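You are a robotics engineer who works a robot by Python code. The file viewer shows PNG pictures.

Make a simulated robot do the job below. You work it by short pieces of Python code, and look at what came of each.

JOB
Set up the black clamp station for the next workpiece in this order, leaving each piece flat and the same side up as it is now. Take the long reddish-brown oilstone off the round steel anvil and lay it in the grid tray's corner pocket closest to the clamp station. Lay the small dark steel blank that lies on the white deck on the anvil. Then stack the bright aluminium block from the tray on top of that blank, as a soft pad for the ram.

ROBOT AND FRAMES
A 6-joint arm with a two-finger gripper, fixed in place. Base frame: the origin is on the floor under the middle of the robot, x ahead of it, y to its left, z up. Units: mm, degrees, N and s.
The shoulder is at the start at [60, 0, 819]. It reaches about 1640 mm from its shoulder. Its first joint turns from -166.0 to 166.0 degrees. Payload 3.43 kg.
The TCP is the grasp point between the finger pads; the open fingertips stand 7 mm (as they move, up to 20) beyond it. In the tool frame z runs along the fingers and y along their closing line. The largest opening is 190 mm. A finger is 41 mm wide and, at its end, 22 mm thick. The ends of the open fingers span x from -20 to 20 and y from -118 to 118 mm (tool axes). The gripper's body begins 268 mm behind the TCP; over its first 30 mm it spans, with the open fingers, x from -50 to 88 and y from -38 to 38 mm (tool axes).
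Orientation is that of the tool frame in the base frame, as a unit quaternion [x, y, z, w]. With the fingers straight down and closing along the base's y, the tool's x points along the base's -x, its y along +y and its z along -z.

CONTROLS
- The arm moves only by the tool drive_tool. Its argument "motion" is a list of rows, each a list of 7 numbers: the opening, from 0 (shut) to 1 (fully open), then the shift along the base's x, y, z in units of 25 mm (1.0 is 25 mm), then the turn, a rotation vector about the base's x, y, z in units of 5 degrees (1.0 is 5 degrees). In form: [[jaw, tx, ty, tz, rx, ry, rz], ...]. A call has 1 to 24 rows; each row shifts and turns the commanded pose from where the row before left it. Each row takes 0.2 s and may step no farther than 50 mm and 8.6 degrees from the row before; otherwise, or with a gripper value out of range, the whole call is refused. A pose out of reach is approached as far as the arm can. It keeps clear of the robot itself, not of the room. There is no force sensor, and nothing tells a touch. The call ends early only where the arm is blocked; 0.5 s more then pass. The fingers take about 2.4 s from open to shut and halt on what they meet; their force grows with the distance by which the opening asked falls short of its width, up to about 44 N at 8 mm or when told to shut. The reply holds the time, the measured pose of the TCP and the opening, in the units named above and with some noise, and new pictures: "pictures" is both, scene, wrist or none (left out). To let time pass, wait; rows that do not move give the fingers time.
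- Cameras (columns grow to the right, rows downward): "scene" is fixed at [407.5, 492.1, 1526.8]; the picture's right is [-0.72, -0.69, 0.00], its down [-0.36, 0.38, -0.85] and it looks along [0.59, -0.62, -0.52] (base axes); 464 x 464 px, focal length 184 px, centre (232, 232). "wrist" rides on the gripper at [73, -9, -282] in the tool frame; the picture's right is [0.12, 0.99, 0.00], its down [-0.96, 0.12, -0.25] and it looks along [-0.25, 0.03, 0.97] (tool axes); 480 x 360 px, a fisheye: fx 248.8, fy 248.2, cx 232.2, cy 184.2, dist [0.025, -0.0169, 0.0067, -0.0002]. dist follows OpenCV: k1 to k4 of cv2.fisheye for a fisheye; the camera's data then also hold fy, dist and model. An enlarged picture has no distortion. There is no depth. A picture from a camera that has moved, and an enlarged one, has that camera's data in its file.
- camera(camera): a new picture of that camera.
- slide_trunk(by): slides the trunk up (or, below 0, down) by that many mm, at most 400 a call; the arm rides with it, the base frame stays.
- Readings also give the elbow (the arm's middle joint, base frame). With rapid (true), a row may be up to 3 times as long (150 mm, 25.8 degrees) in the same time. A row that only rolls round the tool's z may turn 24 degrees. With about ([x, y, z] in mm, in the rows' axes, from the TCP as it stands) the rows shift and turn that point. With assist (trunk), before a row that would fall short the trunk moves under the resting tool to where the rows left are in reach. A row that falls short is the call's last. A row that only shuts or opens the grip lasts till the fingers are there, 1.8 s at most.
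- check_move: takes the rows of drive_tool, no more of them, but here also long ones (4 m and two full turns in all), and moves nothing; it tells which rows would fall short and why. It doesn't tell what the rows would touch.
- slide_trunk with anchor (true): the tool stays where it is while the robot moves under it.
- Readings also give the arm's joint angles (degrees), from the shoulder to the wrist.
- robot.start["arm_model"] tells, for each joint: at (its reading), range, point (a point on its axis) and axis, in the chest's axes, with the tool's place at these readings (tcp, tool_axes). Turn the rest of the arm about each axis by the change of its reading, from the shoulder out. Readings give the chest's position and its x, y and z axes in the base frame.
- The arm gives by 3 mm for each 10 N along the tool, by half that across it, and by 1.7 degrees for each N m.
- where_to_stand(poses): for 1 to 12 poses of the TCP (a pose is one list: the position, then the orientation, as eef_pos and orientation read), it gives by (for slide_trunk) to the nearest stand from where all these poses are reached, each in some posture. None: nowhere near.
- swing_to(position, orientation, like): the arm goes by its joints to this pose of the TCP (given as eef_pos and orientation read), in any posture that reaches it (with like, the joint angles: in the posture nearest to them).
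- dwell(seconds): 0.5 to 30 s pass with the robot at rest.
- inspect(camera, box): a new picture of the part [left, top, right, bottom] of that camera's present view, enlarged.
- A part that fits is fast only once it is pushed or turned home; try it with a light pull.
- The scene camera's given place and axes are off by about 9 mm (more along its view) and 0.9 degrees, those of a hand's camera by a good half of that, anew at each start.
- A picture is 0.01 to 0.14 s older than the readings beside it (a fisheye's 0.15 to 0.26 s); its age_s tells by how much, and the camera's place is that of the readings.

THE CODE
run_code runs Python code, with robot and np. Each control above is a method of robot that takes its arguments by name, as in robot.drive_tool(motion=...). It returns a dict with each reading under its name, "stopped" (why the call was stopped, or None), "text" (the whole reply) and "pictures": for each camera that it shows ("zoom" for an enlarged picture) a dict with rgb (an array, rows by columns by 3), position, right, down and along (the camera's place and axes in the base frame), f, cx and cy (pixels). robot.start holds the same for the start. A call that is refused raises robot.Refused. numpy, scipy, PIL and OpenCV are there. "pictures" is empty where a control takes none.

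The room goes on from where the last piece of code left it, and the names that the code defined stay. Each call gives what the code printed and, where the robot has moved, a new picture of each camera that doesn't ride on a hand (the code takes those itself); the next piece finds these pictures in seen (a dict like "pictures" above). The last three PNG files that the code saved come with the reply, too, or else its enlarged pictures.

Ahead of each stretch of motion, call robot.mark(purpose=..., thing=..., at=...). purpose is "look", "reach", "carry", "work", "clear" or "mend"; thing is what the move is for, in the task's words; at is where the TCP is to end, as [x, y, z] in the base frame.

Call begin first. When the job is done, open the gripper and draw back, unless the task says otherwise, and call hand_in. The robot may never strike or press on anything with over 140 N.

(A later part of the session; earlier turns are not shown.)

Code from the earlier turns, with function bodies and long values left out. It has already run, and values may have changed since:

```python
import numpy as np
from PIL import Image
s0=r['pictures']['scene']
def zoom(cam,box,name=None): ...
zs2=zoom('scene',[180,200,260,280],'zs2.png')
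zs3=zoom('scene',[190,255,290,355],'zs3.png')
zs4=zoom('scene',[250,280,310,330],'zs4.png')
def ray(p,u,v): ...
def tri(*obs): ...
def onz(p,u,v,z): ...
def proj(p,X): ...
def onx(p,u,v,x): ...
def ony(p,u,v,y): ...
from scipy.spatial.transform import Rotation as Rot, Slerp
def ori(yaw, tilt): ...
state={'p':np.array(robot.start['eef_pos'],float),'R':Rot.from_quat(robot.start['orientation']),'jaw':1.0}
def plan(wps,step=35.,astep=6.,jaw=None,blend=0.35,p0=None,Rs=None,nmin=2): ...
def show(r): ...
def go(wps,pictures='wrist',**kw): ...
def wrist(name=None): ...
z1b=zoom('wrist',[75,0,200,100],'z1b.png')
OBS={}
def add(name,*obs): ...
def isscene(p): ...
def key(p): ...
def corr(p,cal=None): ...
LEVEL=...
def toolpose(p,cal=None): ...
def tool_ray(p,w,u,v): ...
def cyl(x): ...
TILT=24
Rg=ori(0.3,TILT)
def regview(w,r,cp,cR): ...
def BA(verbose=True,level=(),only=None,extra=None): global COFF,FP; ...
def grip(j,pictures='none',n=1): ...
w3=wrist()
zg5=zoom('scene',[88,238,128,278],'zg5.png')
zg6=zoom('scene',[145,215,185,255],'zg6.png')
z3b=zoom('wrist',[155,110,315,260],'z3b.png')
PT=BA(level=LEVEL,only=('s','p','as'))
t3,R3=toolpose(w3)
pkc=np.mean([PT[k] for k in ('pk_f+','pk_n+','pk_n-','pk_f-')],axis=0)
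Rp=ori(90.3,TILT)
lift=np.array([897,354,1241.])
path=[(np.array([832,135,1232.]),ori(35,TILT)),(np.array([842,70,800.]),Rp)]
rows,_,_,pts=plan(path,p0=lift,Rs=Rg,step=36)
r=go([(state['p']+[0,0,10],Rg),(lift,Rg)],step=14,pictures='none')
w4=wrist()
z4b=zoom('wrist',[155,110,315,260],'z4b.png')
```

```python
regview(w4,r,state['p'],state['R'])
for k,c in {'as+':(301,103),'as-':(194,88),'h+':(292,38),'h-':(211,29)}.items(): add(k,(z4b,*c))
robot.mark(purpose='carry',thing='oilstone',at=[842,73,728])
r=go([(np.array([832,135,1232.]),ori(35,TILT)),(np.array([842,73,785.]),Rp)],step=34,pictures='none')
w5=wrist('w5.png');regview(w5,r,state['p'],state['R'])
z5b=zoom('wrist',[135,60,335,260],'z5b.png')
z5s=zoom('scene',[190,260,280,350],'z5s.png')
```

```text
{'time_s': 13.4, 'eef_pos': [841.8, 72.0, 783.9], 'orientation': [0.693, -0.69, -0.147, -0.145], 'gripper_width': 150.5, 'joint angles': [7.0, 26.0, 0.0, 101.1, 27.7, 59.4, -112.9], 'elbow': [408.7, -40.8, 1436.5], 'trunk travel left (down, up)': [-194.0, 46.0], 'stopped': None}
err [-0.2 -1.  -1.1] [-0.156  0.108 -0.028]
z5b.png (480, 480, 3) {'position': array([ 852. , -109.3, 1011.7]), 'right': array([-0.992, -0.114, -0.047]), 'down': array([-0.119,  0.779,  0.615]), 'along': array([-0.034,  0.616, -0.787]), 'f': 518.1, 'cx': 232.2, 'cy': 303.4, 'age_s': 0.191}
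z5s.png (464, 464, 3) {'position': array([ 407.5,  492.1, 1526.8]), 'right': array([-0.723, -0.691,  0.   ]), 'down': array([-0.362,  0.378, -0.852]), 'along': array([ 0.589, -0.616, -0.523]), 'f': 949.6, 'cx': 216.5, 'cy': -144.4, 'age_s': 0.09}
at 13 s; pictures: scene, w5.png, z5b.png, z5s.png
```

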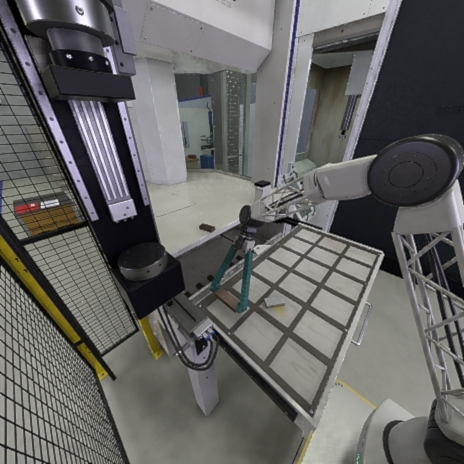

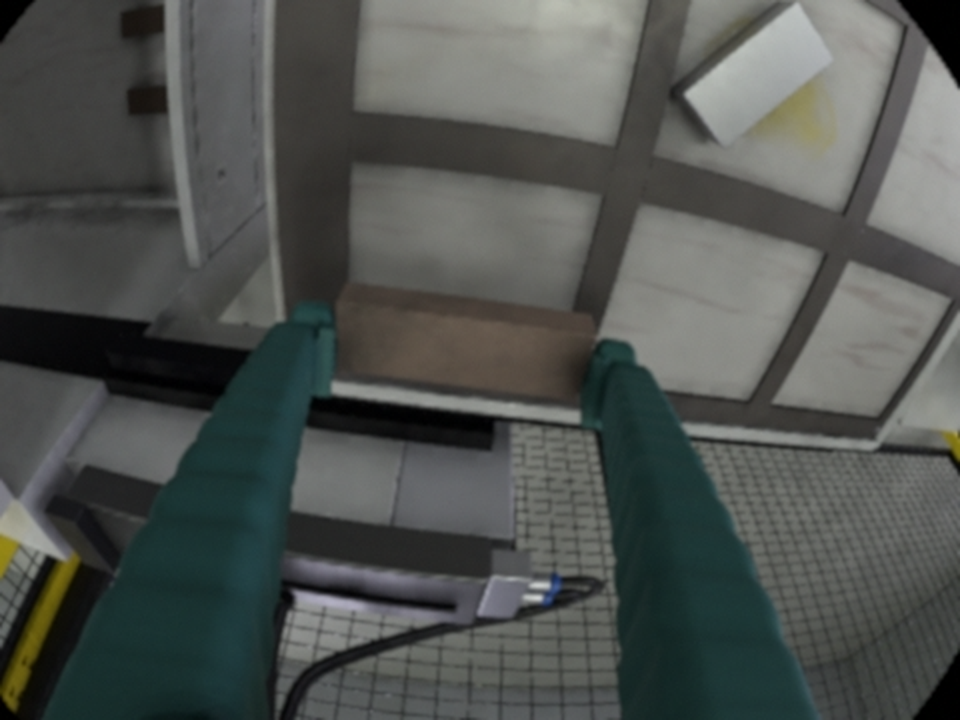

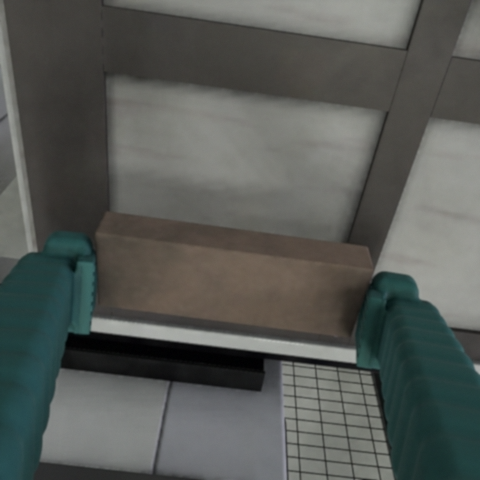

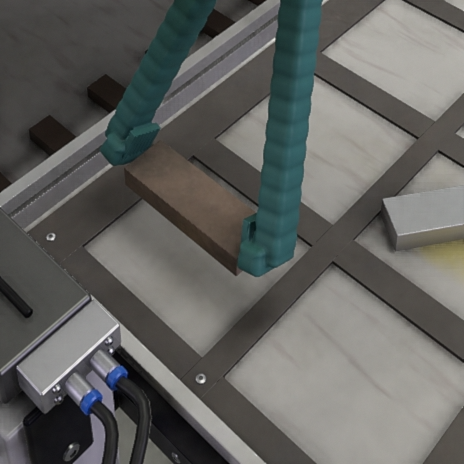

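```python
z5p=zoom('wrist',[160,30,350,150],'z5p.png')
z5a=zoom('wrist',[325,0,425,85],'z5a.png')
zs8=zoom('scene',[110,230,175,295],'zs8.png')
```

```text
z5p.png (480, 480, 3) {'position': array([ 852. , -109.3, 1011.7]), 'right': array([-0.992, -0.114, -0.047]), 'down': array([-0.119,  0.779,  0.615]), 'along': array([-0.034,  0.616, -0.787]), 'f': 514.2, 'cx': 175.8, 'cy': 475.2, 'age_s': 0.191}
z5a.png (480, 480, 3) {'position': array([ 852. , -109.3, 1011.7]), 'right': array([-0.992, -0.114, -0.047]), 'down': array([-0.119,  0.779,  0.615]), 'along': array([-0.034,  0.616, -0.787]), 'f': 554.9, 'cx': -229.1, 'cy': 701.8, 'age_s': 0.191}
zs8.png (464, 464, 3) {'position': array([ 407.5,  492.1, 1526.8]), 'right': array([-0.723, -0.691,  0.   ]), 'down': array([-0.362,  0.378, -0.852]), 'along': array([ 0.589, -0.616, -0.523]), 'f': 1314.8, 'cx': 870.9, 'cy': 14.3, 'age_s': 0.09}
at 13 s; pictures: z5p.png, z5a.png, zs8.png
```

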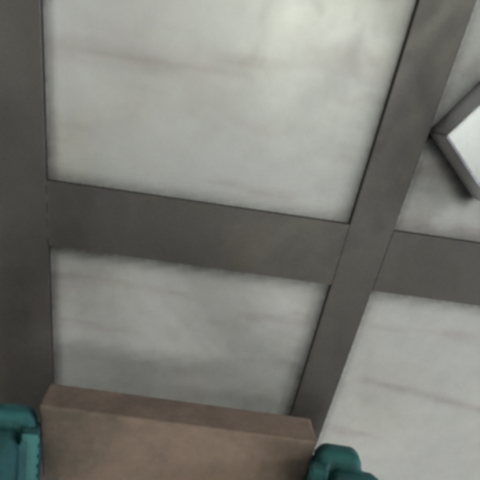

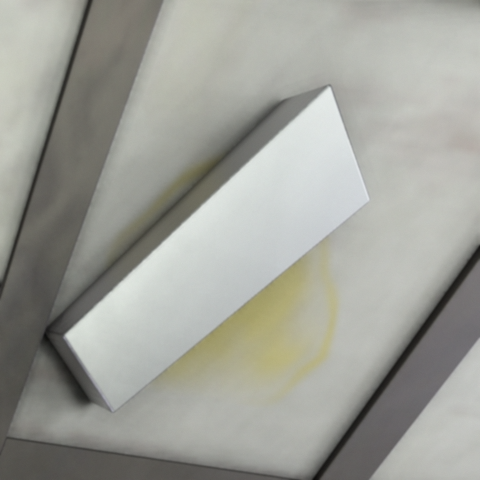

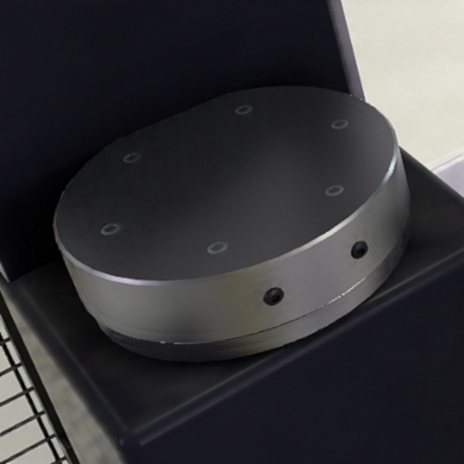

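```python
add('pk_f-',(z5p,50,248));add('pk_n-',(z5p,329,285));add('pk2f-',(z5p,373,291))
add('pk3f+',(z5p,48,180),(zs3,194,148),(z1b,265,351));add('pk3n+',(z5p,349,224),(zs3,301,225),(z1b,232,184));add('pk4f+',(z5p,395,230),(zs4,68,242),(z1b,224,152))
for k,c in {'al_t1':(63,335),'al_t2':(113,412),'al_t3':(369,200),'al_t4':(330,85)}.items(): add(k,(z5a,*c))
add('al_b3',(zs4,271,236),(z1b,87,4))
OBS.pop('al_b3')
add('as+',(zs8,217,248));add('as-',(zs8,334,191));add('h+',(zs8,274,296));add('h-',(zs8,360,250))
for k in ('pB+','pB-','pA-','s2_tn+','s2_bn+','s2_tf-','s2_tn-','s2_bn-'): OBS.pop(k)
LEVEL[2]=LEVEL[2]+('pk3f+','pk3n+','pk4f+')
PT=BA(level=LEVEL,only=('pk','al','as','sc','bl','st'))
za=PT['as+'][2]
hexs=np.array([onz(corr(zs8),u,v,za) for u,v in ((217,248),(334,191),(339,124),(244,110),(132,157),(111,229))]);print(hexs,hexs.mean(0))
print('rim',[np.round(onz(corr(zs8),u,v,za),1) for u,v in ((55,225),(150,283),(300,245),(397,145),(290,86),(230,92),(180,112),(120,142))])
```

```text
scene [1.616 0.888 7.747 0.425 0.031 0.331] wrist [ 1.888  1.512 -1.076 -0.363  0.044 -0.563] sd [0.533 0.744 1.623 0.1   0.095 0.092] FP [ 18.314  87.617 -35.052] [0.208 0.343 2.092] coff [-0.003 -0.41  -1.258  0.018 -0.01  -0.136] cost 91.55421484861043
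[ 472.1  211.1 1643.4] [ 1.143 -0.107 -0.986 -0.243 -0.056  0.027] tool-cmd [ 0.215 -0.234 -0.749] [-0.008 -0.242  0.149]
[ 644.8  346.7 1504.4] [ 0.014  0.615  0.357  0.311 -0.117  0.003] tool-cmd [-2.393 -0.576 -0.96 ] [-0.314  0.427  0.221]
[ 713.8  342.6 1466.9] [ 0.771  1.926  0.929 -0.06   0.117  0.02 ] tool-cmd [ 0.434 -0.307 -1.372] [-0.062 -0.082  0.118]
[ 716.1  345.4 1462.7] [-1.064  0.043  0.042 -0.099  0.109 -0.027] tool-cmd [ 0.918 -0.911 -2.06 ] [ 0.061 -0.027  0.21 ]
[ 724.5  347.1 1437.1] [-0.628  1.601  1.247 -0.101 -0.03  -0.031] tool-cmd [ 0.111  0.048 -1.98 ] [-0.14  -0.047  0.071]
[ 852.  -109.3 1011.7] [ 0.165  0.411  0.125 -0.12  -0.05   0.038] tool-cmd [-0.227 -0.747 -1.23 ] [-0.046  0.036 -0.026]
[-1.9 -0.8][ 1.  -0.1][ 3.2 -0.9][-0.1  0.1][1.6 3. ][0.5 0.5][-0.9 -2.7][-0.9  2.3][ 0.9 -0.1][-0.5 -1.8][-4.  4.][0.  0.7]
st_tf+ [ 925.2  430.6 1207.7] sd [1.3 0.5 2.1] [1.4, 0.5, 0.0, 1.4, 1.5]
st_tn+ [ 876.9  430.  1207. ] sd [1.1 0.5 2.1] [0.5, 1.5, 0.7, 1.7]
st_tn- [ 877.4  280.9 1207. ] sd [1.  0.5 2.1] [0.5, 2.8, 0.6, 1.1]
st_tf- [ 926.2  281.2 1207.2] sd [1.1 0.5 2.1] [0.8, 0.6, 0.6, 0.6, 0.7]
st_bn+ [ 877.   430.8 1184. ] sd [1.1 0.5 2.1] [0.6, 2.2, 1.4, 1.9]
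st_bn- [ 877.2  281.2 1184. ] sd [1.  0.5 2.1] [0.5, 1.3, 0.7, 1.6]
as+ [ 862.3  379.9 1183.6] sd [1.  0.4 2.1] [0.4, 1.2, 0.4, 0.2, 0.1, 0.4, 1.2]
as- [ 862.2  331.7 1183.7] sd [1.  0.4 2.1] [0.7, 1.2, 1.1, 1.0, 0.5, 0.3, 1.9]
sc1 [961.2 153.6 700.1] sd [1.7 1.3 3.4] [0.5, 0.3, 0.2, 0.6]
sc2 [750.5 154.  700. ] sd [1.2 1.3 3.4] [0.1, 0.2, 0.2]
pk_f+ [928.4 139.4 701.3] sd [1.1 1.1 1.8] [0.4, 0.8, 1.0]
pk_n+ [763.5 140.9 701.4] sd [1.1 1.1 1.8] [2.8, 0.9, 1.3]
pk_n- [764.3 -17.  701.4] sd [0.8 1.  1.8] [1.3, 1.5, 0.7, 0.9]
pk_f- [928.9 -15.7 701.3] sd [0.8 0.9 1.8] [1.2, 0.5, 1.1, 0.1]
pk2f- [737.3 -17.1 701.2] sd [0.8 1.  1.8] [0.6, 1.2, 0.6, 0.7]
pk2f+ [736.3 139.7 701.3] sd [1.  1.  1.8] [0.6, 1.5, 1.4]
sc3 [ 961.9 -227.1  700.1] sd [2.  2.7 3.4] [0.4, 0.3]
bl_tf- [1308.2 -170.   932. ] sd [5.1 4.2 4.1] [0.9, 0.5]
bl_tf+ [1297.6 -128.3  932. ] sd [5.  3.9 4.1] [1.0, 0.6]
bl_tn+ [1202.  -152.2  932.1] sd [4.2 4.  4.1] [1.3, 1.8, 0.8]
bl_tn- [1211.9 -194.7  932. ] sd [4.3 4.3 4.1] [0.6, 0.7, 0.6]
bl_bn+ [1196.3 -147.4  913.7] sd [4.1 3.9 4.2] [0.8, 0.2, 0.2]
bl_bf+ [1293.3 -123.4  913.7] sd [4.9 3.8 4.2] [0.6, 0.4, 0.5]
bl_bn- [1206.7 -190.   913.7] sd [4.3 4.2 4.2] [0.6, 0.8, 0.3]
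al_t1 [736.9 -97.2 721.7] sd [0.8 1.  1.8] [0.8, 0.4, 0.1]
al_t2 [701.6 -71.8 721.9] sd [0.9 1.  1.8] [2.5, 1.0, 0.3]
al_t3 [ 644.1 -151.8  721.8] sd [1.  1.1 1.8] [1.0, 0.6, 0.2]
al_t4 [ 679.  -177.3  721.5] sd [1.  1.1 1.8] [1.4, 0.1, 0.4]
al_b2 [702.4 -75.  693.8] sd [1.3 2.8 4.6] [0.4, 0.3]
pk3f+ [928.5 -51.  701.4] sd [0.8 0.9 1.8] [0.7, 0.4, 1.2]
pk3n+ [763.  -50.9 701.3] sd [0.8 1.  1.8] [0.3, 1.3, 0.7]
pk4f+ [737.2 -51.5 701.4] sd [0.8 1.  1.8] [0.6, 1.4, 0.4]
[[ 861.803  380.289 1183.558]
 [ 861.655  332.395 1183.558]
 [ 903.985  308.322 1183.558]
 [ 944.993  332.229 1183.558]
 [ 945.794  380.12  1183.558]
 [ 903.48   404.124 1183.558]] [ 903.618  356.247 1183.558]
rim [array([ 922.2,  418.4, 1183.6]), array([ 860.6,  405.9, 1183.6]), array([ 840.1,  357.5, 1183.6]), array([ 871.4,  298.7, 1183.6]), array([ 948.3,  309.3, 1183.6]), array([ 963.6,  330.3, 1183.6]), array([ 964.3,  352.5, 1183.6]), array([ 960.6,  379.5, 1183.6])]
at 13 s; pictures: none, as the robot has not moved
```

```python
def below(p,u,v,top):
    o,d=ray(corr(p),u,v); s=np.dot(top[:2]-o[:2],d[:2])/np.dot(d[:2],d[:2]); return o+s*d
print('al bottom',below(z5a,47,333,PT['al_t1']),below(z5a,281,104,PT['al_t4']),below(zs4,130,259,PT['al_t2']),below(zs4,271,236,PT['al_t3']))
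Image.fromarray(z5a['rgb'][300:420,340:460]).resize((720,720),Image.BICUBIC).save('c.png')
t3,R3=toolpose(w3);t5,R5=toolpose(w5)
S=np.array([PT[k] for k in ('st_tf+','st_tn+','st_tn-','st_tf-','st_bn+','st_bn-')])
St=(S-t3)@R3; print(St)
Sw=t5+St@R5.T; print(Sw, 'tool',t5)
print([np.round(proj(corr(z5b),X),1) for X in Sw]);print([np.round(proj(corr(z5s),X),1) for X in Sw])
print([np.round(proj(corr(z3b),X),1) for X in S])
```

```text
al bottom [736.967 -96.31  702.613] [ 678.758 -176.715  696.275] [700.746 -72.254 698.144] [ 642.135 -152.549  697.544]
[[-15.443  74.19    8.521]
 [ 28.955  73.83  -10.584]
 [ 29.465 -75.237 -10.418]
 [-15.132 -75.266   9.273]
 [ 38.182  74.691  10.442]
 [ 39.055 -74.894  10.546]]
[[767.496  89.471 782.299]
 [768.085  41.139 781.733]
 [917.16   41.455 781.28 ]
 [916.956  90.207 781.392]
 [767.209  41.24  758.77 ]
 [916.803  41.201 758.228]] tool [841.773  72.253 783.77 ]
[array([349.9, 337.2]), array([372.4, 270.2]), array([ 94. , 233.4]), array([ 98., 305.]), array([367.5, 247.5]), array([105.3, 211.9])]
[array([237. , 259.9]), array([272.2, 226. ]), array([159.7, 140.3]), array([123.6, 168.4]), array([272.2, 242.9]), array([160.9, 156.1])]
[array([389.9, 282.8]), array([420.3, 192.3]), array([ 44.1, 142.6]), array([ 49.6, 239.3]), array([413.6, 161.6]), array([ 59.5, 113.5])]
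at 13 s; pictures: c.png
```

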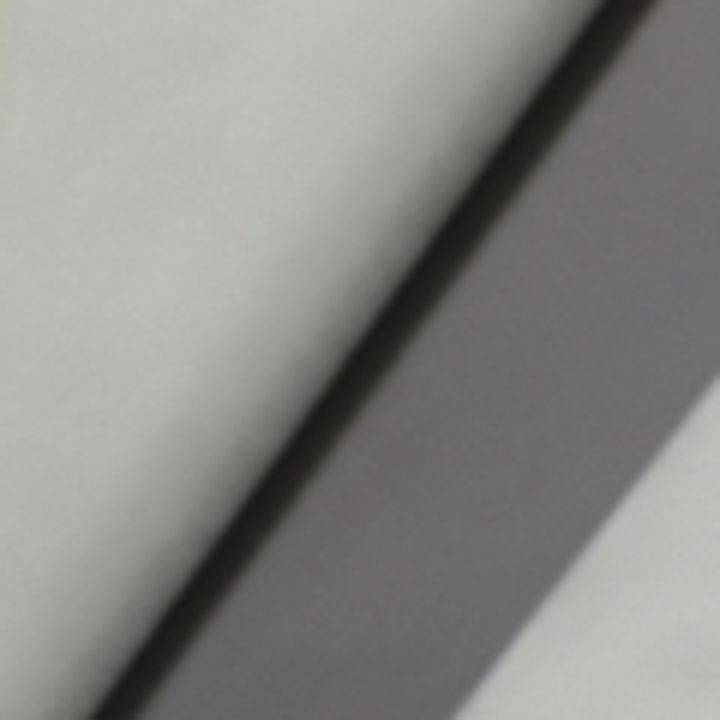

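```python
pl=state['p']+[4,-3.5,-60.8]
robot.mark(purpose='carry',thing='oilstone',at=list(pl))
rows1,_,_,_=plan([(pl+[0,0,12],Rp)],step=22)
rows=rows1+[[0,0,0,-6/25,0,0,0],[0,0,0,-4/25,0,0,0],[0,0,0,-2/25,0,0,0]]
print(np.array(rows)[:,1:4]*25)
def lower(target,R,slow=12,step=22,pictures='none'):
    target=np.array(target,float)
    a=target+[0,0,slow];p0=state['p'];d=np.linalg.norm(a-p0);n=max(1,int(np.ceil(d/step)))
    w=np.ones(n)
    if n>=3: w[0]=.7;w[-1]=.65
    s=np.r_[0,np.cumsum(w)]/w.sum()
    rv=np.degrees((R*state['R'].inv()).as_rotvec())
    j=state['jaw']
    rows=[[j]+list((a-p0)*(s[i+1]-s[i])/25)+list(rv*(s[i+1]-s[i])/5) for i in range(n)]
    rows+=[[j,0,0,-slow*f/25,0,0,0] for f in (.5,.33,.17)]
    r=robot.drive_tool(motion=[[float(x) for x in q] for q in rows],pictures=pictures)
    state['p']=target;state['R']=R;show(r);print('err',np.array(r['eef_pos'])-target,np.degrees((Rot.from_quat(r['orientation'])*R.inv()).as_rotvec()))
    return r
r=lower(pl,Rp)
w6=wrist();regview(w6,r,state['p'],state['R'])
z6b=zoom('wrist',[135,60,335,260],'z6b.png')
z6s=zoom('scene',[195,275,265,345],'z6s.png')
```

```text
[[  1.111  -0.972 -13.556]
 [  1.111  -0.972 -13.556]
 [  1.111  -0.972 -13.556]
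 [  0.667  -0.583  -8.133]
 [  0.      0.     -6.   ]
 [  0.      0.     -4.   ]
 [  0.      0.     -2.   ]]
{'time_s': 15.0, 'eef_pos': [846.2, 69.3, 722.3], 'orientation': [0.693, -0.69, -0.147, -0.146], 'gripper_width': 150.5, 'joint angles': [7.1, 28.9, 0.0, 103.8, 29.6, 54.4, -116.3], 'elbow': [440.1, -49.3, 1413.6], 'trunk travel left (down, up)': [-194.0, 46.0], 'stopped': None}
err [ 0.2 -0.2 -1.9] [-0.077  0.029 -0.045]
z6b.png (480, 480, 3) {'position': array([ 853.6, -113.1,  950.8]), 'right': array([-0.992, -0.113, -0.047]), 'down': array([-0.118,  0.779,  0.616]), 'along': array([-0.033,  0.617, -0.786]), 'f': 518.1, 'cx': 232.2, 'cy': 303.4, 'age_s': 0.183}
z6s.png (464, 464, 3) {'position': array([ 407.5,  492.1, 1526.8]), 'right': array([-0.723, -0.691,  0.   ]), 'down': array([-0.362,  0.378, -0.852]), 'along': array([ 0.589, -0.616, -0.523]), 'f': 1220.9, 'cx': 245.3, 'cy': -285.0, 'age_s': 0.082}
at 15 s; pictures: scene, z6b.png, z6s.png
```

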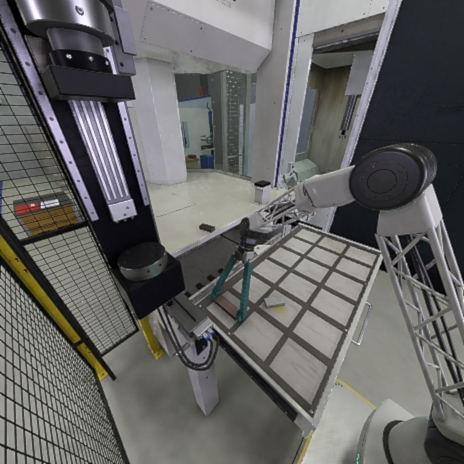

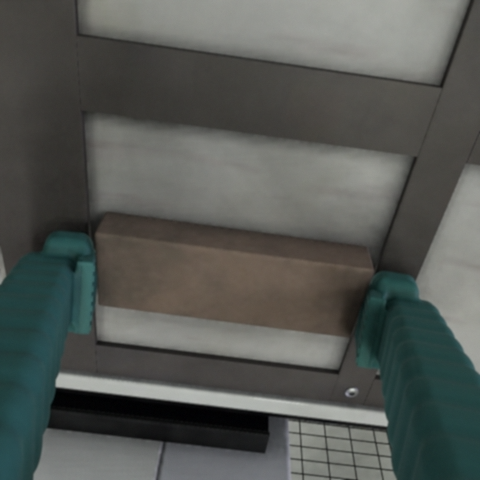

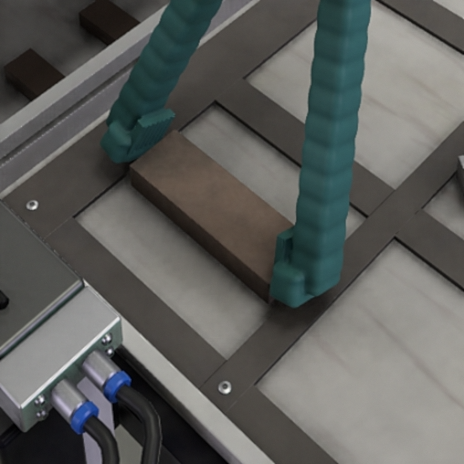

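```python
for k,c in {'pk_f-':(84,112),'pk_n-':(416,156),'pk_f+':(97,341),'pk_n+':(338,369),'sc2':(351,393),'pk3f+':(78,35),'pk3n+':(442,86)}.items(): add(k,(z6b,*c))
PT=BA(level=LEVEL,only=('pk','al','as','sc','bl'))
t3,R3=toolpose(w3);t6,R6=toolpose(w6)
S=np.array([PT[k] for k in ('st_tf+','st_tn+','st_tn-','st_tf-','st_bn+','st_bn-')])
St=(S-t3)@R3;Sw=t6+St@R6.T; print(Sw,'tool',t6)
print([np.round(proj(corr(z6b),X),1) for X in Sw]);print([np.round(proj(corr(z6s),X),1) for X in Sw])
```

```text
scene [1.41  1.113 7.501 0.416 0.072 0.34 ] wrist [ 1.932  1.428 -1.039 -0.364  0.032 -0.566] sd [0.527 0.723 1.597 0.094 0.093 0.091] FP [ 18.336  87.702 -34.756] [0.208 0.34  2.082] coff [-0.082 -0.424 -1.321  0.034 -0.004 -0.104] cost 106.65835911136762
[ 472.1  211.1 1643.4] [ 1.2   -0.117 -1.085 -0.223 -0.062  0.048] tool-cmd [ 0.079 -0.221 -0.683] [-0.01  -0.222  0.127]
[ 644.8  346.7 1504.4] [ 0.057  0.606  0.341  0.327 -0.128  0.022] tool-cmd [-2.469 -0.599 -1.012] [-0.31   0.442  0.199]
[ 713.8  342.6 1466.9] [ 0.795  1.888  0.926 -0.054  0.107  0.033] tool-cmd [ 0.385 -0.347 -1.409] [-0.063 -0.078  0.1  ]
[ 716.1  345.4 1462.7] [-1.077  0.053  0.078 -0.081  0.103 -0.008] tool-cmd [ 0.885 -0.964 -2.136] [ 0.066 -0.01   0.19 ]
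[ 724.5  347.1 1437.1] [-0.613  1.556  1.249 -0.096 -0.04  -0.018] tool-cmd [ 0.061  0.001 -2.025] [-0.141 -0.043  0.054]
[ 852.  -109.3 1011.7] [ 0.246 -0.142 -0.055 -0.065 -0.051  0.003] tool-cmd [-0.198 -1.514 -1.606] [-0.099  0.007 -0.001]
[ 853.6 -113.1  950.8] [-1.78   0.754  0.755 -0.149 -0.104 -0.043] tool-cmd [-0.268  0.261 -1.184] [ 0.064 -0.063 -0.057]
[-2.  -0.8][ 0.9 -0.1][ 3.1 -0.9][-0.1  0. ][1.6 3. ][0.6 0.5][-0.8 -2.8][-0.8  2.3][ 1. -0.][-0.6 -1.9][-4.   3.9][-0.1  0.7]
as+ [ 862.4  379.8 1183.1] sd [1.  0.4 2.1] [0.4, 1.3, 0.4, 0.2, 0.1, 0.4, 1.2]
as- [ 862.2  331.6 1183.2] sd [0.9 0.4 2.1] [0.7, 1.2, 1.1, 1.0, 0.4, 0.3, 1.9]
sc1 [960.  154.  701.7] sd [1.1 1.  1.8] [0.7, 0.1, 0.3, 0.6]
sc2 [749.8 154.7 701.7] sd [0.7 0.9 1.7] [0.7, 0.6, 0.5, 0.7]
pk_f+ [929.1 138.4 699.3] sd [0.7 0.9 1.7] [0.6, 1.1, 0.6, 0.4]
pk_n+ [763.5 139.  699. ] sd [0.7 1.  1.7] [3.8, 0.6, 1.3, 3.1]
pk_n- [763.7 -17.8 699.5] sd [0.7 0.8 1.7] [1.8, 1.8, 0.6, 0.1, 1.2]
pk_f- [929.2 -16.5 699.4] sd [0.6 0.8 1.7] [1.0, 0.6, 1.1, 0.7, 0.5]
pk2f- [737.  -17.7 699.3] sd [0.7 0.9 1.7] [0.4, 1.2, 0.4, 0.5]
pk2f+ [736.3 139.1 699.3] sd [0.9 1.  1.7] [0.4, 1.5, 1.2]
sc3 [ 960.4 -225.9  701.7] sd [1.4 1.8 1.8] [0.5, 0.3]
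bl_tf- [1308.9 -171.3  930.9] sd [5.  4.1 4. ] [0.9, 0.5]
bl_tf+ [1298.2 -129.5  930.8] sd [4.9 3.8 4. ] [1.0, 0.5]
bl_tn+ [1202.5 -153.4  930.9] sd [4.1 3.9 3.9] [1.3, 1.8, 0.8]
bl_tn- [1212.4 -195.9  930.9] sd [4.2 4.2 3.9] [0.6, 0.8, 0.6]
bl_bn+ [1196.7 -148.5  912.5] sd [4.  3.8 4. ] [0.8, 0.2, 0.2]
bl_bf+ [1293.9 -124.5  912.6] sd [4.8 3.7 4. ] [0.5, 0.4, 0.5]
bl_bn- [1207.2 -191.2  912.6] sd [4.2 4.1 4. ] [0.6, 0.8, 0.3]
al_t1 [736.6 -98.1 720.3] sd [0.7 0.9 1.8] [0.9, 0.5, 0.1]
al_t2 [701.3 -72.6 720.5] sd [0.8 0.9 1.8] [2.6, 1.0, 0.3]
al_t3 [ 643.6 -152.9  720.4] sd [0.9 1.  1.7] [0.7, 0.8, 0.3]
al_t4 [ 678.6 -178.4  720.1] sd [0.9 1.  1.8] [1.4, 0.3, 0.4]
al_b2 [702.1 -75.6 692.7] sd [1.2 2.8 4.5] [0.3, 0.2]
pk3f+ [929.3 -51.4 699.5] sd [0.7 0.8 1.7] [0.2, 1.0, 2.1, 0.9]
pk3n+ [762.8 -51.8 699.4] sd [0.7 0.8 1.7] [0.5, 1.4, 0.5, 0.2]
pk4f+ [737.  -52.3 699.5] sd [0.7 0.9 1.7] [0.8, 1.7, 0.5]
[[771.457  87.21  721.064]
 [772.006  38.849 720.406]
 [921.209  39.069 720.205]
 [921.033  87.855 720.409]
 [771.177  38.991 697.427]
 [920.89   38.85  697.139]] tool [845.732  69.761 723.016]
[array([349.8, 337.1]), array([372.3, 270.1]), array([ 94. , 233.3]), array([ 98.1, 304.9]), array([367.4, 247.5]), array([105.4, 211.8])]
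[array([268.7, 283. ]), array([312.2, 239.7]), array([173.1, 128.8]), array([128.4, 165. ]), array([312.2, 259.9]), array([174.5, 147.9])]
at 15 s; pictures: none, as the robot has not moved
```

```python
c=corr(s0)
for u,v in ((137,46),(200,60),(258,73),(258,47),(140,0)):
    print((u,v),onx(c,u,v,1195))
print('door post',onx(c,268,190,1195),onx(c,300,50,1195))
bl=np.mean([PT[k] for k in ('bl_tf-','bl_tf+','bl_tn+','bl_tn-')],axis=0)
ax=(PT['bl_tf-']+PT['bl_tf+']-PT['bl_tn+']-PT['bl_tn-'])/2;yb=np.degrees(np.arctan2(ax[1],ax[0]));print(bl,yb,np.linalg.norm(ax))
T2=28
Rb=ori(yb,T2);zb=Rb.apply([0,0,1]);ub=ax/np.linalg.norm(ax)
gB=bl-8*ub+[0,0,8]
preB=gB-105*zb
path=[(state['p']+[0,-12,55],Rp),(np.array([1040,-150,1020.]),ori(30,T2)),(preB,Rb)]
rows,_,_,pts=plan(path,step=36);print(len(rows),preB);print(np.array(pts))
print(robot.check_move(motion=rows+[[0]+list((gB-preB)/25)+[0,0,0]])['text'])
```

```text
(137, 46) [1195.     103.471 1729.428]
(200, 60) [1195.    -152.218 1734.047]
(258, 73) [1195.    -544.368 1740.677]
(258, 47) [1195.    -533.005 1840.188]
(140, 0) [1195.      65.191 1838.024]
door post [1195.    -757.863 1043.611] [1195.    -968.947 1903.826]
[1255.525 -162.528  930.872] 14.184287108649771 99.1118434138993
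18 [1199.977 -176.568 1031.585]
[[ 846.      69.5    724.2  ]
 [ 846.      66.042  740.051]
 [ 846.698   59.048  769.549]
 [ 859.872   42.663  796.418]
 [ 878.654   22.574  819.731]
 [ 897.436    2.485  843.044]
 [ 916.218  -17.604  866.357]
 [ 935.     -37.693  889.67 ]
 [ 953.782  -57.782  912.983]
 [ 972.564  -77.871  936.295]
 [ 991.346  -97.96   959.608]
 [1010.128 -118.049  982.921]
 [1031.49  -135.943 1003.028]
 [1058.14  -149.34  1016.563]
 [1090.078 -158.24  1023.527]
 [1125.478 -164.196 1026.19 ]
 [1160.954 -170.087 1028.759]
 [1187.56  -174.506 1030.686]
 [1199.977 -176.568 1031.585]]
every row is in reach
at 15 s; pictures: scene
```

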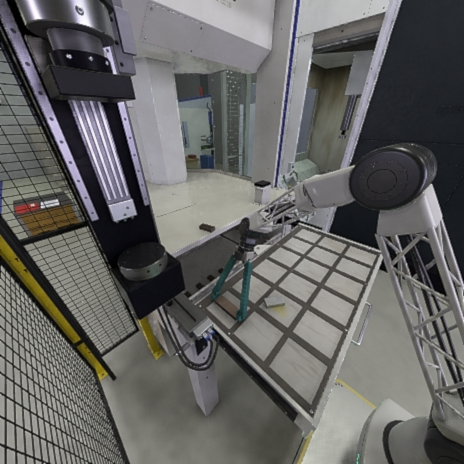

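```python
def go2(wps,jaws=None,pre=(),pictures='none',**kw):
    rows,p,R,_=plan(wps,**kw)
    if jaws:
        for i0,j in jaws:
            for q in rows[i0:]: q[0]=float(j)
    rows=[list(map(float,q)) for q in pre]+rows
    assert len(rows)<=24,len(rows)
    r=robot.drive_tool(motion=rows,pictures=pictures)
    if r['stopped']:
        show(r);print(r['text']);state['p']=np.array(r['eef_pos']);state['R']=Rot.from_quat(r['orientation']);state['jaw']=rows[-1][0];return r
    state['p']=p;state['R']=R;state['jaw']=rows[-1][0]
    show(r);print('err',np.array(r['eef_pos'])-p,np.degrees((Rot.from_quat(r['orientation'])*R.inv()).as_rotvec()))
    return r
up=state['p']+[0,-8,45]
robot.mark(purpose='clear',thing='oilstone',at=list(up))
r=go2([(up,Rp)],jaws=[(0,0.92)],pre=[[0.92,0,0,0,0,0,0]],step=30)
if not r['stopped']:
    robot.mark(purpose='reach',thing='steel blank',at=list(gB))
    preB=gB-95*zb
    r=go2([(np.array([1030,-140,1015.]),ori(30,T2)),(preB,Rb)],jaws=[(0,0.46)],step=36)
w7=wrist('w7.png');regview(w7,r,state['p'],state['R'])
z7b=zoom('wrist',[175,110,295,230],'z7b.png')
z7s=zoom('scene',[195,275,265,345],'z7s.png')
```

```text
{'time_s': 17.0, 'eef_pos': [844.7, 60.9, 769.4], 'orientation': [0.693, -0.691, -0.146, -0.146], 'gripper_width': 174.3, 'joint angles': [7.7, 26.8, 0.0, 101.5, 28.0, 58.4, -114.2], 'elbow': [418.7, -49.3, 1430.8], 'trunk travel left (down, up)': [-194.0, 46.0], 'stopped': None}
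err [-1.3 -0.6  0.2] [-0.173 -0.034 -0.142]
{'time_s': 20.9, 'eef_pos': [1206.3, -175.7, 1021.8], 'orientation': [-0.121, 0.963, 0.032, 0.237], 'gripper_width': 87.5, 'joint angles': [13.2, 37.9, 0.0, 52.8, 13.8, 65.0, -30.5], 'elbow': [521.6, -110.2, 1349.2], 'trunk travel left (down, up)': [-194.0, 46.0], 'stopped': None}
err [ 1.772 -0.283 -0.955] [0.16  0.368 0.2  ]
z7b.png (480, 480, 3) {'position': array([1016.3, -234. , 1237. ]), 'right': array([-0.347,  0.937, -0.051]), 'down': array([0.686, 0.29 , 0.667]), 'along': array([ 0.639,  0.196, -0.743]), 'f': 949.2, 'cx': 228.3, 'cy': 298.5, 'age_s': 0.189}
z7s.png (464, 464, 3) {'position': array([ 407.5,  492.1, 1526.8]), 'right': array([-0.723, -0.691,  0.   ]), 'down': array([-0.362,  0.378, -0.852]), 'along': array([ 0.589, -0.616, -0.523]), 'f': 1220.9, 'cx': 245.3, 'cy': -285.0, 'age_s': 0.087}
at 21 s; pictures: scene, w7.png, z7b.png, z7s.png
```

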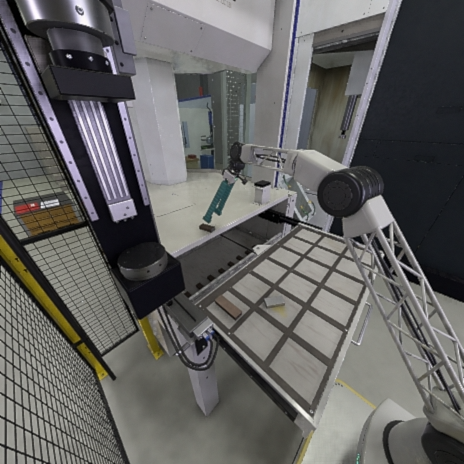

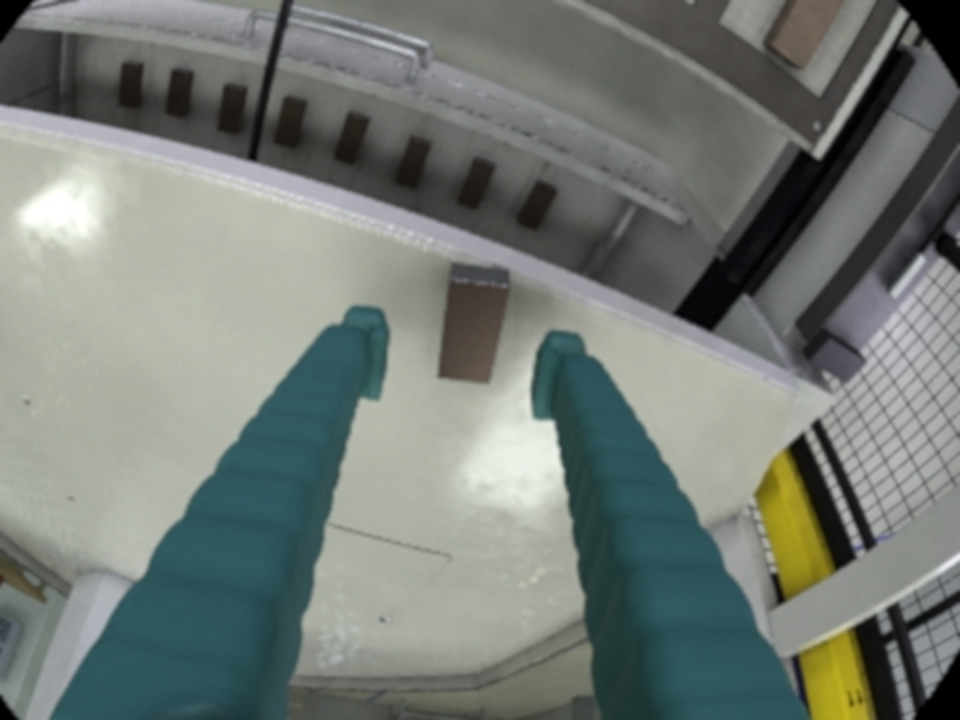

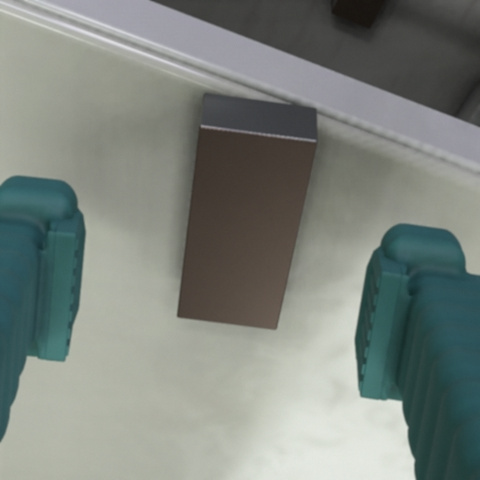

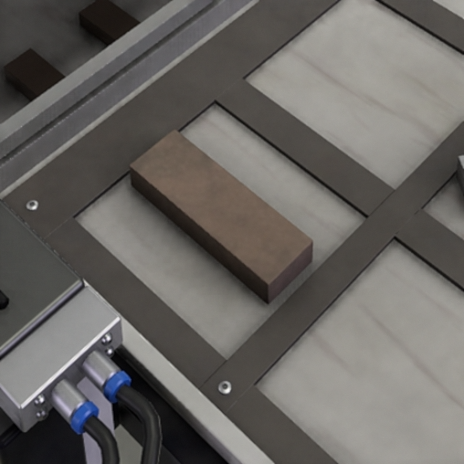

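```python
for k,c in {'bl_tf-':(178,317),'bl_tf+':(276,329),'bl_tn+':(317,141),'bl_tn-':(200,126),'bl_bn+':(317,108),'bl_bn-':(203,93)}.items(): add(k,(z7b,*c))
z7t=zoom('scene',[190,200,230,240],'z7t.png')
PT=BA(level=LEVEL,only=('bl',))
t7,R7=toolpose(w7)
B=np.array([PT[k] for k in ('bl_tf-','bl_tf+','bl_tn+','bl_tn-')])
print((B-t7)@R7)
print(below(z7b,317,108,PT['bl_tn+']),below(z7b,203,93,PT['bl_tn-']),below(zs2,110,167,PT['bl_tf+']),below(zs2,183,190,PT['bl_tn+']))
```

```text
z7t.png (464, 464, 3) {'position': array([ 407.5,  492.1, 1526.8]), 'right': array([-0.723, -0.691,  0.   ]), 'down': array([-0.362,  0.378, -0.852]), 'along': array([ 0.589, -0.616, -0.523]), 'f': 2136.6, 'cx': 487.2, 'cy': 371.2, 'age_s': 0.087}
scene [0.615 2.835 8.048 0.429 0.136 0.42 ] wrist [ 2.127  0.972  0.662 -0.361 -0.006 -0.483] sd [0.507 0.69  1.279 0.093 0.089 0.075] FP [ 18.368  87.818 -32.726] [0.205 0.339 1.801] coff [ 0.041 -0.432 -1.271 -0.005  0.02  -0.079] cost 114.62995414277503
[ 472.1  211.1 1643.4] [ 1.028 -0.162 -1.172 -0.257  0.003  0.064] tool-cmd [ 0.161 -0.055 -0.565] [ 0.06  -0.247  0.127]
[ 644.8  346.7 1504.4] [ 0.119  0.501  0.292  0.344 -0.14   0.049] tool-cmd [-2.637 -0.626 -1.108] [-0.302  0.458  0.17 ]
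[ 713.8  342.6 1466.9] [ 0.681  1.935  0.928 -0.044  0.118  0.048] tool-cmd [ 0.387 -0.402 -1.412] [-0.046 -0.065  0.095]
[ 716.1  345.4 1462.7] [-1.063  0.183  0.079 -0.052  0.082  0.047] tool-cmd [ 0.885 -1.058 -2.142] [0.081 0.018 0.133]
[ 724.5  347.1 1437.1] [-0.722  1.592  1.262 -0.086 -0.03  -0.003] tool-cmd [ 0.064 -0.054 -2.041] [-0.124 -0.031  0.048]
[ 852.  -109.3 1011.7] [ 0.208 -0.109 -0.085 -0.058 -0.039  0.028] tool-cmd [-0.22  -1.538 -1.586] [-0.108  0.032 -0.014]
[ 853.6 -113.1  950.8] [-1.803  0.798  0.699 -0.141 -0.088 -0.02 ] tool-cmd [-0.327  0.224 -1.14 ] [ 0.053 -0.037 -0.065]
[1016.3 -234.  1237. ] [ 0.126  0.799  0.976 -0.177 -0.079 -0.094] tool-cmd [ 0.952 -0.39  -0.985] [0.088 0.127 0.112]
[-2.2 -0.8][ 0.8 -0.1][ 2.8 -1. ][-0.2 -0.2][2.1 3.1][0.3 0.9][-0.8 -2.2][-0.7  1.5][ 1.4 -0.6][-0.6 -2. ][-4.   3.8][0.2 0.7]
bl_tf- [1301.6 -166.6  934.9] sd [1.3 0.8 1.8] [1.6, 0.1, 0.3]
bl_tf+ [1290.7 -124.6  935.1] sd [1.3 0.8 1.8] [1.6, 0.9, 0.5]
bl_tn+ [1195.  -147.9  935.1] sd [1.  0.7 1.7] [1.1, 1.1, 1.7, 0.7]
bl_tn- [1205.6 -190.4  935. ] sd [1.1 0.7 1.8] [0.9, 0.9, 0.5, 0.1]
bl_bn+ [1194.8 -147.8  911.7] sd [1.  0.7 1.8] [0.4, 0.6, 0.4, 0.2]
bl_bf+ [1292.2 -124.3  911.6] sd [1.5 1.1 1.8] [0.8, 0.5, 0.8]
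bl_bn- [1205.8 -191.1  911.5] sd [1.1 0.7 1.8] [0.9, 1.0, 0.1, 0.3]
[[-43.741 -15.043 121.361]
 [-43.562  28.417 121.19 ]
 [ 43.426  29.445  75.126]
 [ 43.641 -14.361  75.062]]
[1194.921 -147.64   911.286] [1205.809 -191.174  911.435] [1291.747 -123.04   912.432] [1195.013 -147.936  910.892]
at 21 s; pictures: z7t.png
```

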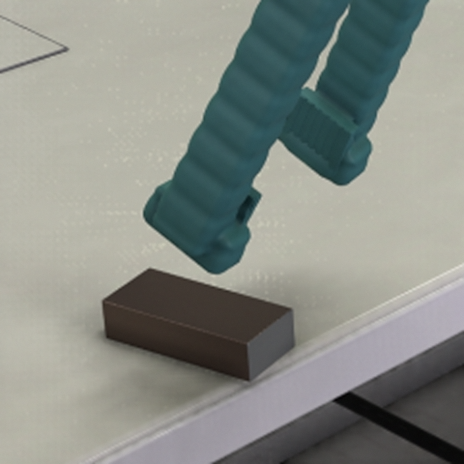

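```python
bl=B.mean(0);ax=(B[0]+B[1]-B[2]-B[3])/2;ax[2]=0;ub=ax/np.linalg.norm(ax);yb=np.degrees(np.arctan2(ax[1],ax[0]))
Rb=ori(yb-0.1,T2);zb=Rb.apply([0,0,1])
gB=bl-8*ub+[-0.7,0.4,0];gB[2]=911.5+31.0+1.2
print(bl,yb,gB)
robot.mark(purpose='reach',thing='steel blank',at=list(gB))
r=go2([(gB-25*zb,Rb),(gB,Rb)],step=20)
if not r['stopped']:
    r=grip(0.0)
w8=wrist();regview(w8,r,state['p'],state['R'])
z8b=zoom('wrist',[175,100,295,220],'z8b.png')
z8t=zoom('scene',[190,205,230,245],'z8t.png')
```

```text
[1248.25  -157.383  935.032] 13.801492438410664 [1239.781 -158.891  943.7  ]
{'time_s': 22.5, 'eef_pos': [1238.8, -159.1, 942.5], 'orientation': [-0.117, 0.964, 0.027, 0.239], 'gripper_width': 87.5, 'joint angles': [11.6, 40.7, 0.0, 56.4, 13.5, 58.0, -30.1], 'elbow': [547.9, -99.5, 1325.3], 'trunk travel left (down, up)': [-194.0, 46.0], 'stopped': None}
err [-0.981 -0.209 -1.2  ] [-0.258  0.12   0.083]
{'time_s': 24.0, 'eef_pos': [1239.1, -159.1, 942.5], 'orientation': [-0.117, 0.964, 0.027, 0.239], 'gripper_width': 45.2, 'joint angles': [11.6, 40.7, 0.0, 56.4, 13.5, 58.0, -30.1], 'elbow': [547.9, -99.5, 1325.3], 'trunk travel left (down, up)': [-194.0, 46.0], 'stopped': None}
z8b.png (480, 480, 3) {'position': array([1049.2, -214. , 1156.3]), 'right': array([-0.339,  0.939, -0.061]), 'down': array([0.685, 0.29 , 0.668]), 'along': array([ 0.645,  0.184, -0.742]), 'f': 940.5, 'cx': 228.1, 'cy': 339.2, 'age_s': 0.207}
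z8t.png (464, 464, 3) {'position': array([ 407.5,  492.1, 1526.8]), 'right': array([-0.723, -0.691,  0.   ]), 'down': array([-0.362,  0.378, -0.852]), 'along': array([ 0.589, -0.616, -0.523]), 'f': 2136.6, 'cx': 487.2, 'cy': 313.2, 'age_s': 0.073}
at 24 s; pictures: scene, z8b.png, z8t.png
```

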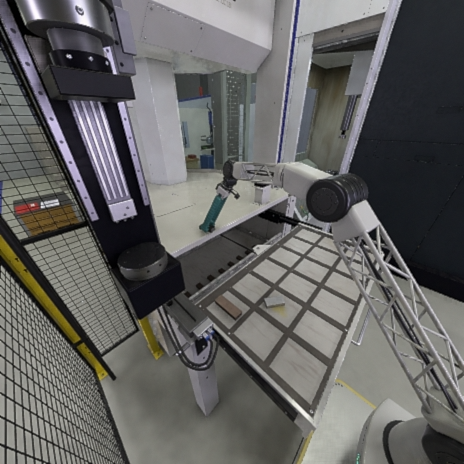

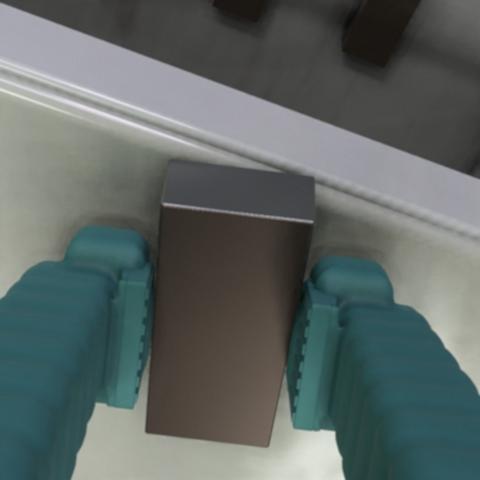

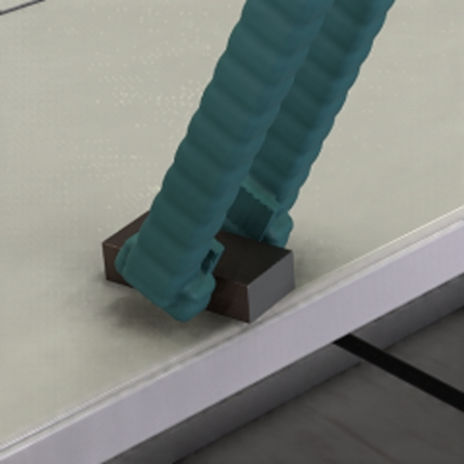

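```python
anv=np.array([903.6,356.2,1183.])
robot.mark(purpose='carry',thing='steel blank',at=[893,356,1215])
r=go2([(state['p']+[0,0,12],Rb),(state['p']+[-10,0,42],Rb)],step=16)
w9=wrist();regview(w9,r,state['p'],state['R'])
z9b=zoom('wrist',[175,100,295,220],'z9b.png')
z9t=zoom('scene',[190,200,230,240],'z9t.png')
```

```text
{'time_s': 25.5, 'eef_pos': [1229.5, -159.7, 983.7], 'orientation': [-0.117, 0.964, 0.027, 0.239], 'gripper_width': 45.2, 'joint angles': [11.8, 39.6, 0.0, 53.7, 13.1, 61.8, -29.3], 'elbow': [538.3, -98.6, 1333.8], 'trunk travel left (down, up)': [-194.0, 46.0], 'stopped': None}
err [-0.281 -0.809 -2.   ] [-0.258  0.12   0.083]
z9b.png (480, 480, 3) {'position': array([1038.6, -214.6, 1199.5]), 'right': array([-0.339,  0.939, -0.057]), 'down': array([0.687, 0.288, 0.667]), 'along': array([ 0.643,  0.187, -0.743]), 'f': 940.5, 'cx': 228.1, 'cy': 339.2, 'age_s': 0.2}
z9t.png (464, 464, 3) {'position': array([ 407.5,  492.1, 1526.8]), 'right': array([-0.723, -0.691,  0.   ]), 'down': array([-0.362,  0.378, -0.852]), 'along': array([ 0.589, -0.616, -0.523]), 'f': 2136.6, 'cx': 487.2, 'cy': 371.2, 'age_s': 0.099}
at 26 s; pictures: scene, z9b.png, z9t.png
```

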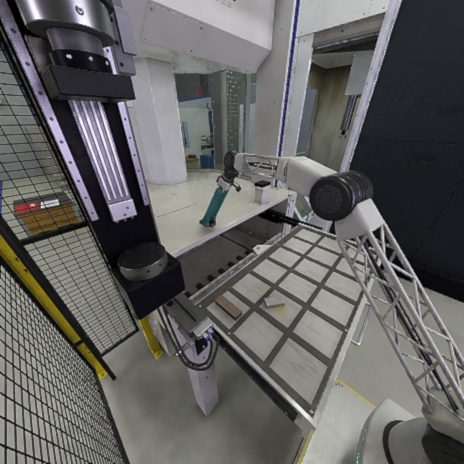

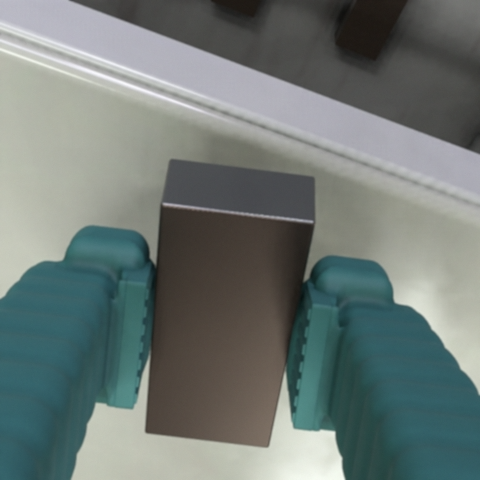

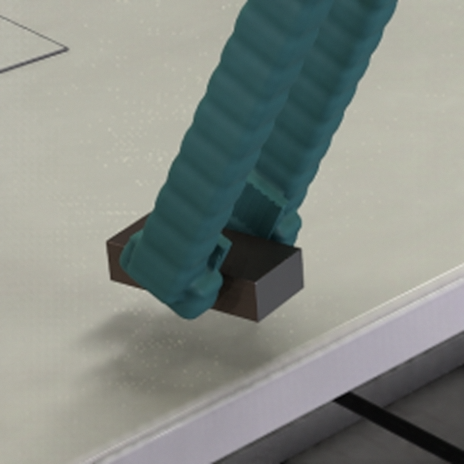

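```python
Ra=ori(0,T2)
path=[(np.array([880,130,1255.]),ori(4,T2)),(np.array([880,356.5,1250.]),Ra)]
rows,_,_,pts=plan(path,step=36);print(len(rows));print(np.array(pts).round())
ck=robot.check_move(motion=rows)['text'];print(ck)
if 'every row' in ck:
    robot.mark(purpose='carry',thing='steel blank',at=[893,356,1215])
    r=go2(path,step=36)
    w10=wrist();regview(w10,r,state['p'],state['R'])
    z10b=zoom('wrist',[165,90,305,230],'z10b.png')
    z10s=zoom('scene',[105,220,180,295],'z10s.png')
```

```text
23
[[1230. -159.  986.]
 [1219. -150.  994.]
 [1199. -134. 1009.]
 [1176. -115. 1027.]
 [1153.  -95. 1045.]
 [1129.  -76. 1063.]
 [1106.  -57. 1081.]
 [1083.  -37. 1099.]
 [1059.  -18. 1117.]
 [1036.    1. 1135.]
 [1012.   21. 1153.]
 [ 989.   40. 1171.]
 [ 966.   59. 1189.]
 [ 942.   78. 1207.]
 [ 920.   98. 1224.]
 [ 902.  121. 1238.]
 [ 890.  148. 1247.]
 [ 882.  178. 1252.]
 [ 880.  212. 1253.]
 [ 880.  247. 1252.]
 [ 880.  283. 1252.]
 [ 880.  318. 1251.]
 [ 880.  344. 1250.]
 [ 880.  356. 1250.]]
every row is in reach
{'time_s': 30.6, 'eef_pos': [879.8, 357.0, 1249.6], 'orientation': [-0.004, 0.971, -0.001, 0.24], 'gripper_width': 45.2, 'joint angles': [-29.7, 14.2, 0.0, 67.3, -14.0, 74.2, 30.3], 'elbow': [249.9, 110.0, 1494.7], 'trunk travel left (down, up)': [-194.0, 46.0], 'stopped': None}
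err [-0.2  0.5 -0.4] [-0.222  0.233  0.417]
z10b.png (480, 480, 3) {'position': array([ 682.2,  347.3, 1464.2]), 'right': array([-0.11 ,  0.992, -0.059]), 'down': array([0.732, 0.121, 0.67 ]), 'along': array([ 0.672,  0.031, -0.74 ]), 'f': 793.1, 'cx': 229.6, 'cy': 326.0, 'age_s': 0.209}
z10s.png (464, 464, 3) {'position': array([ 407.5,  492.1, 1526.8]), 'right': array([-0.723, -0.691,  0.   ]), 'down': array([-0.362,  0.378, -0.852]), 'along': array([ 0.589, -0.616, -0.523]), 'f': 1139.5, 'cx': 785.7, 'cy': 74.2, 'age_s': 0.074}
at 31 s; pictures: scene, z10b.png, z10s.png
```

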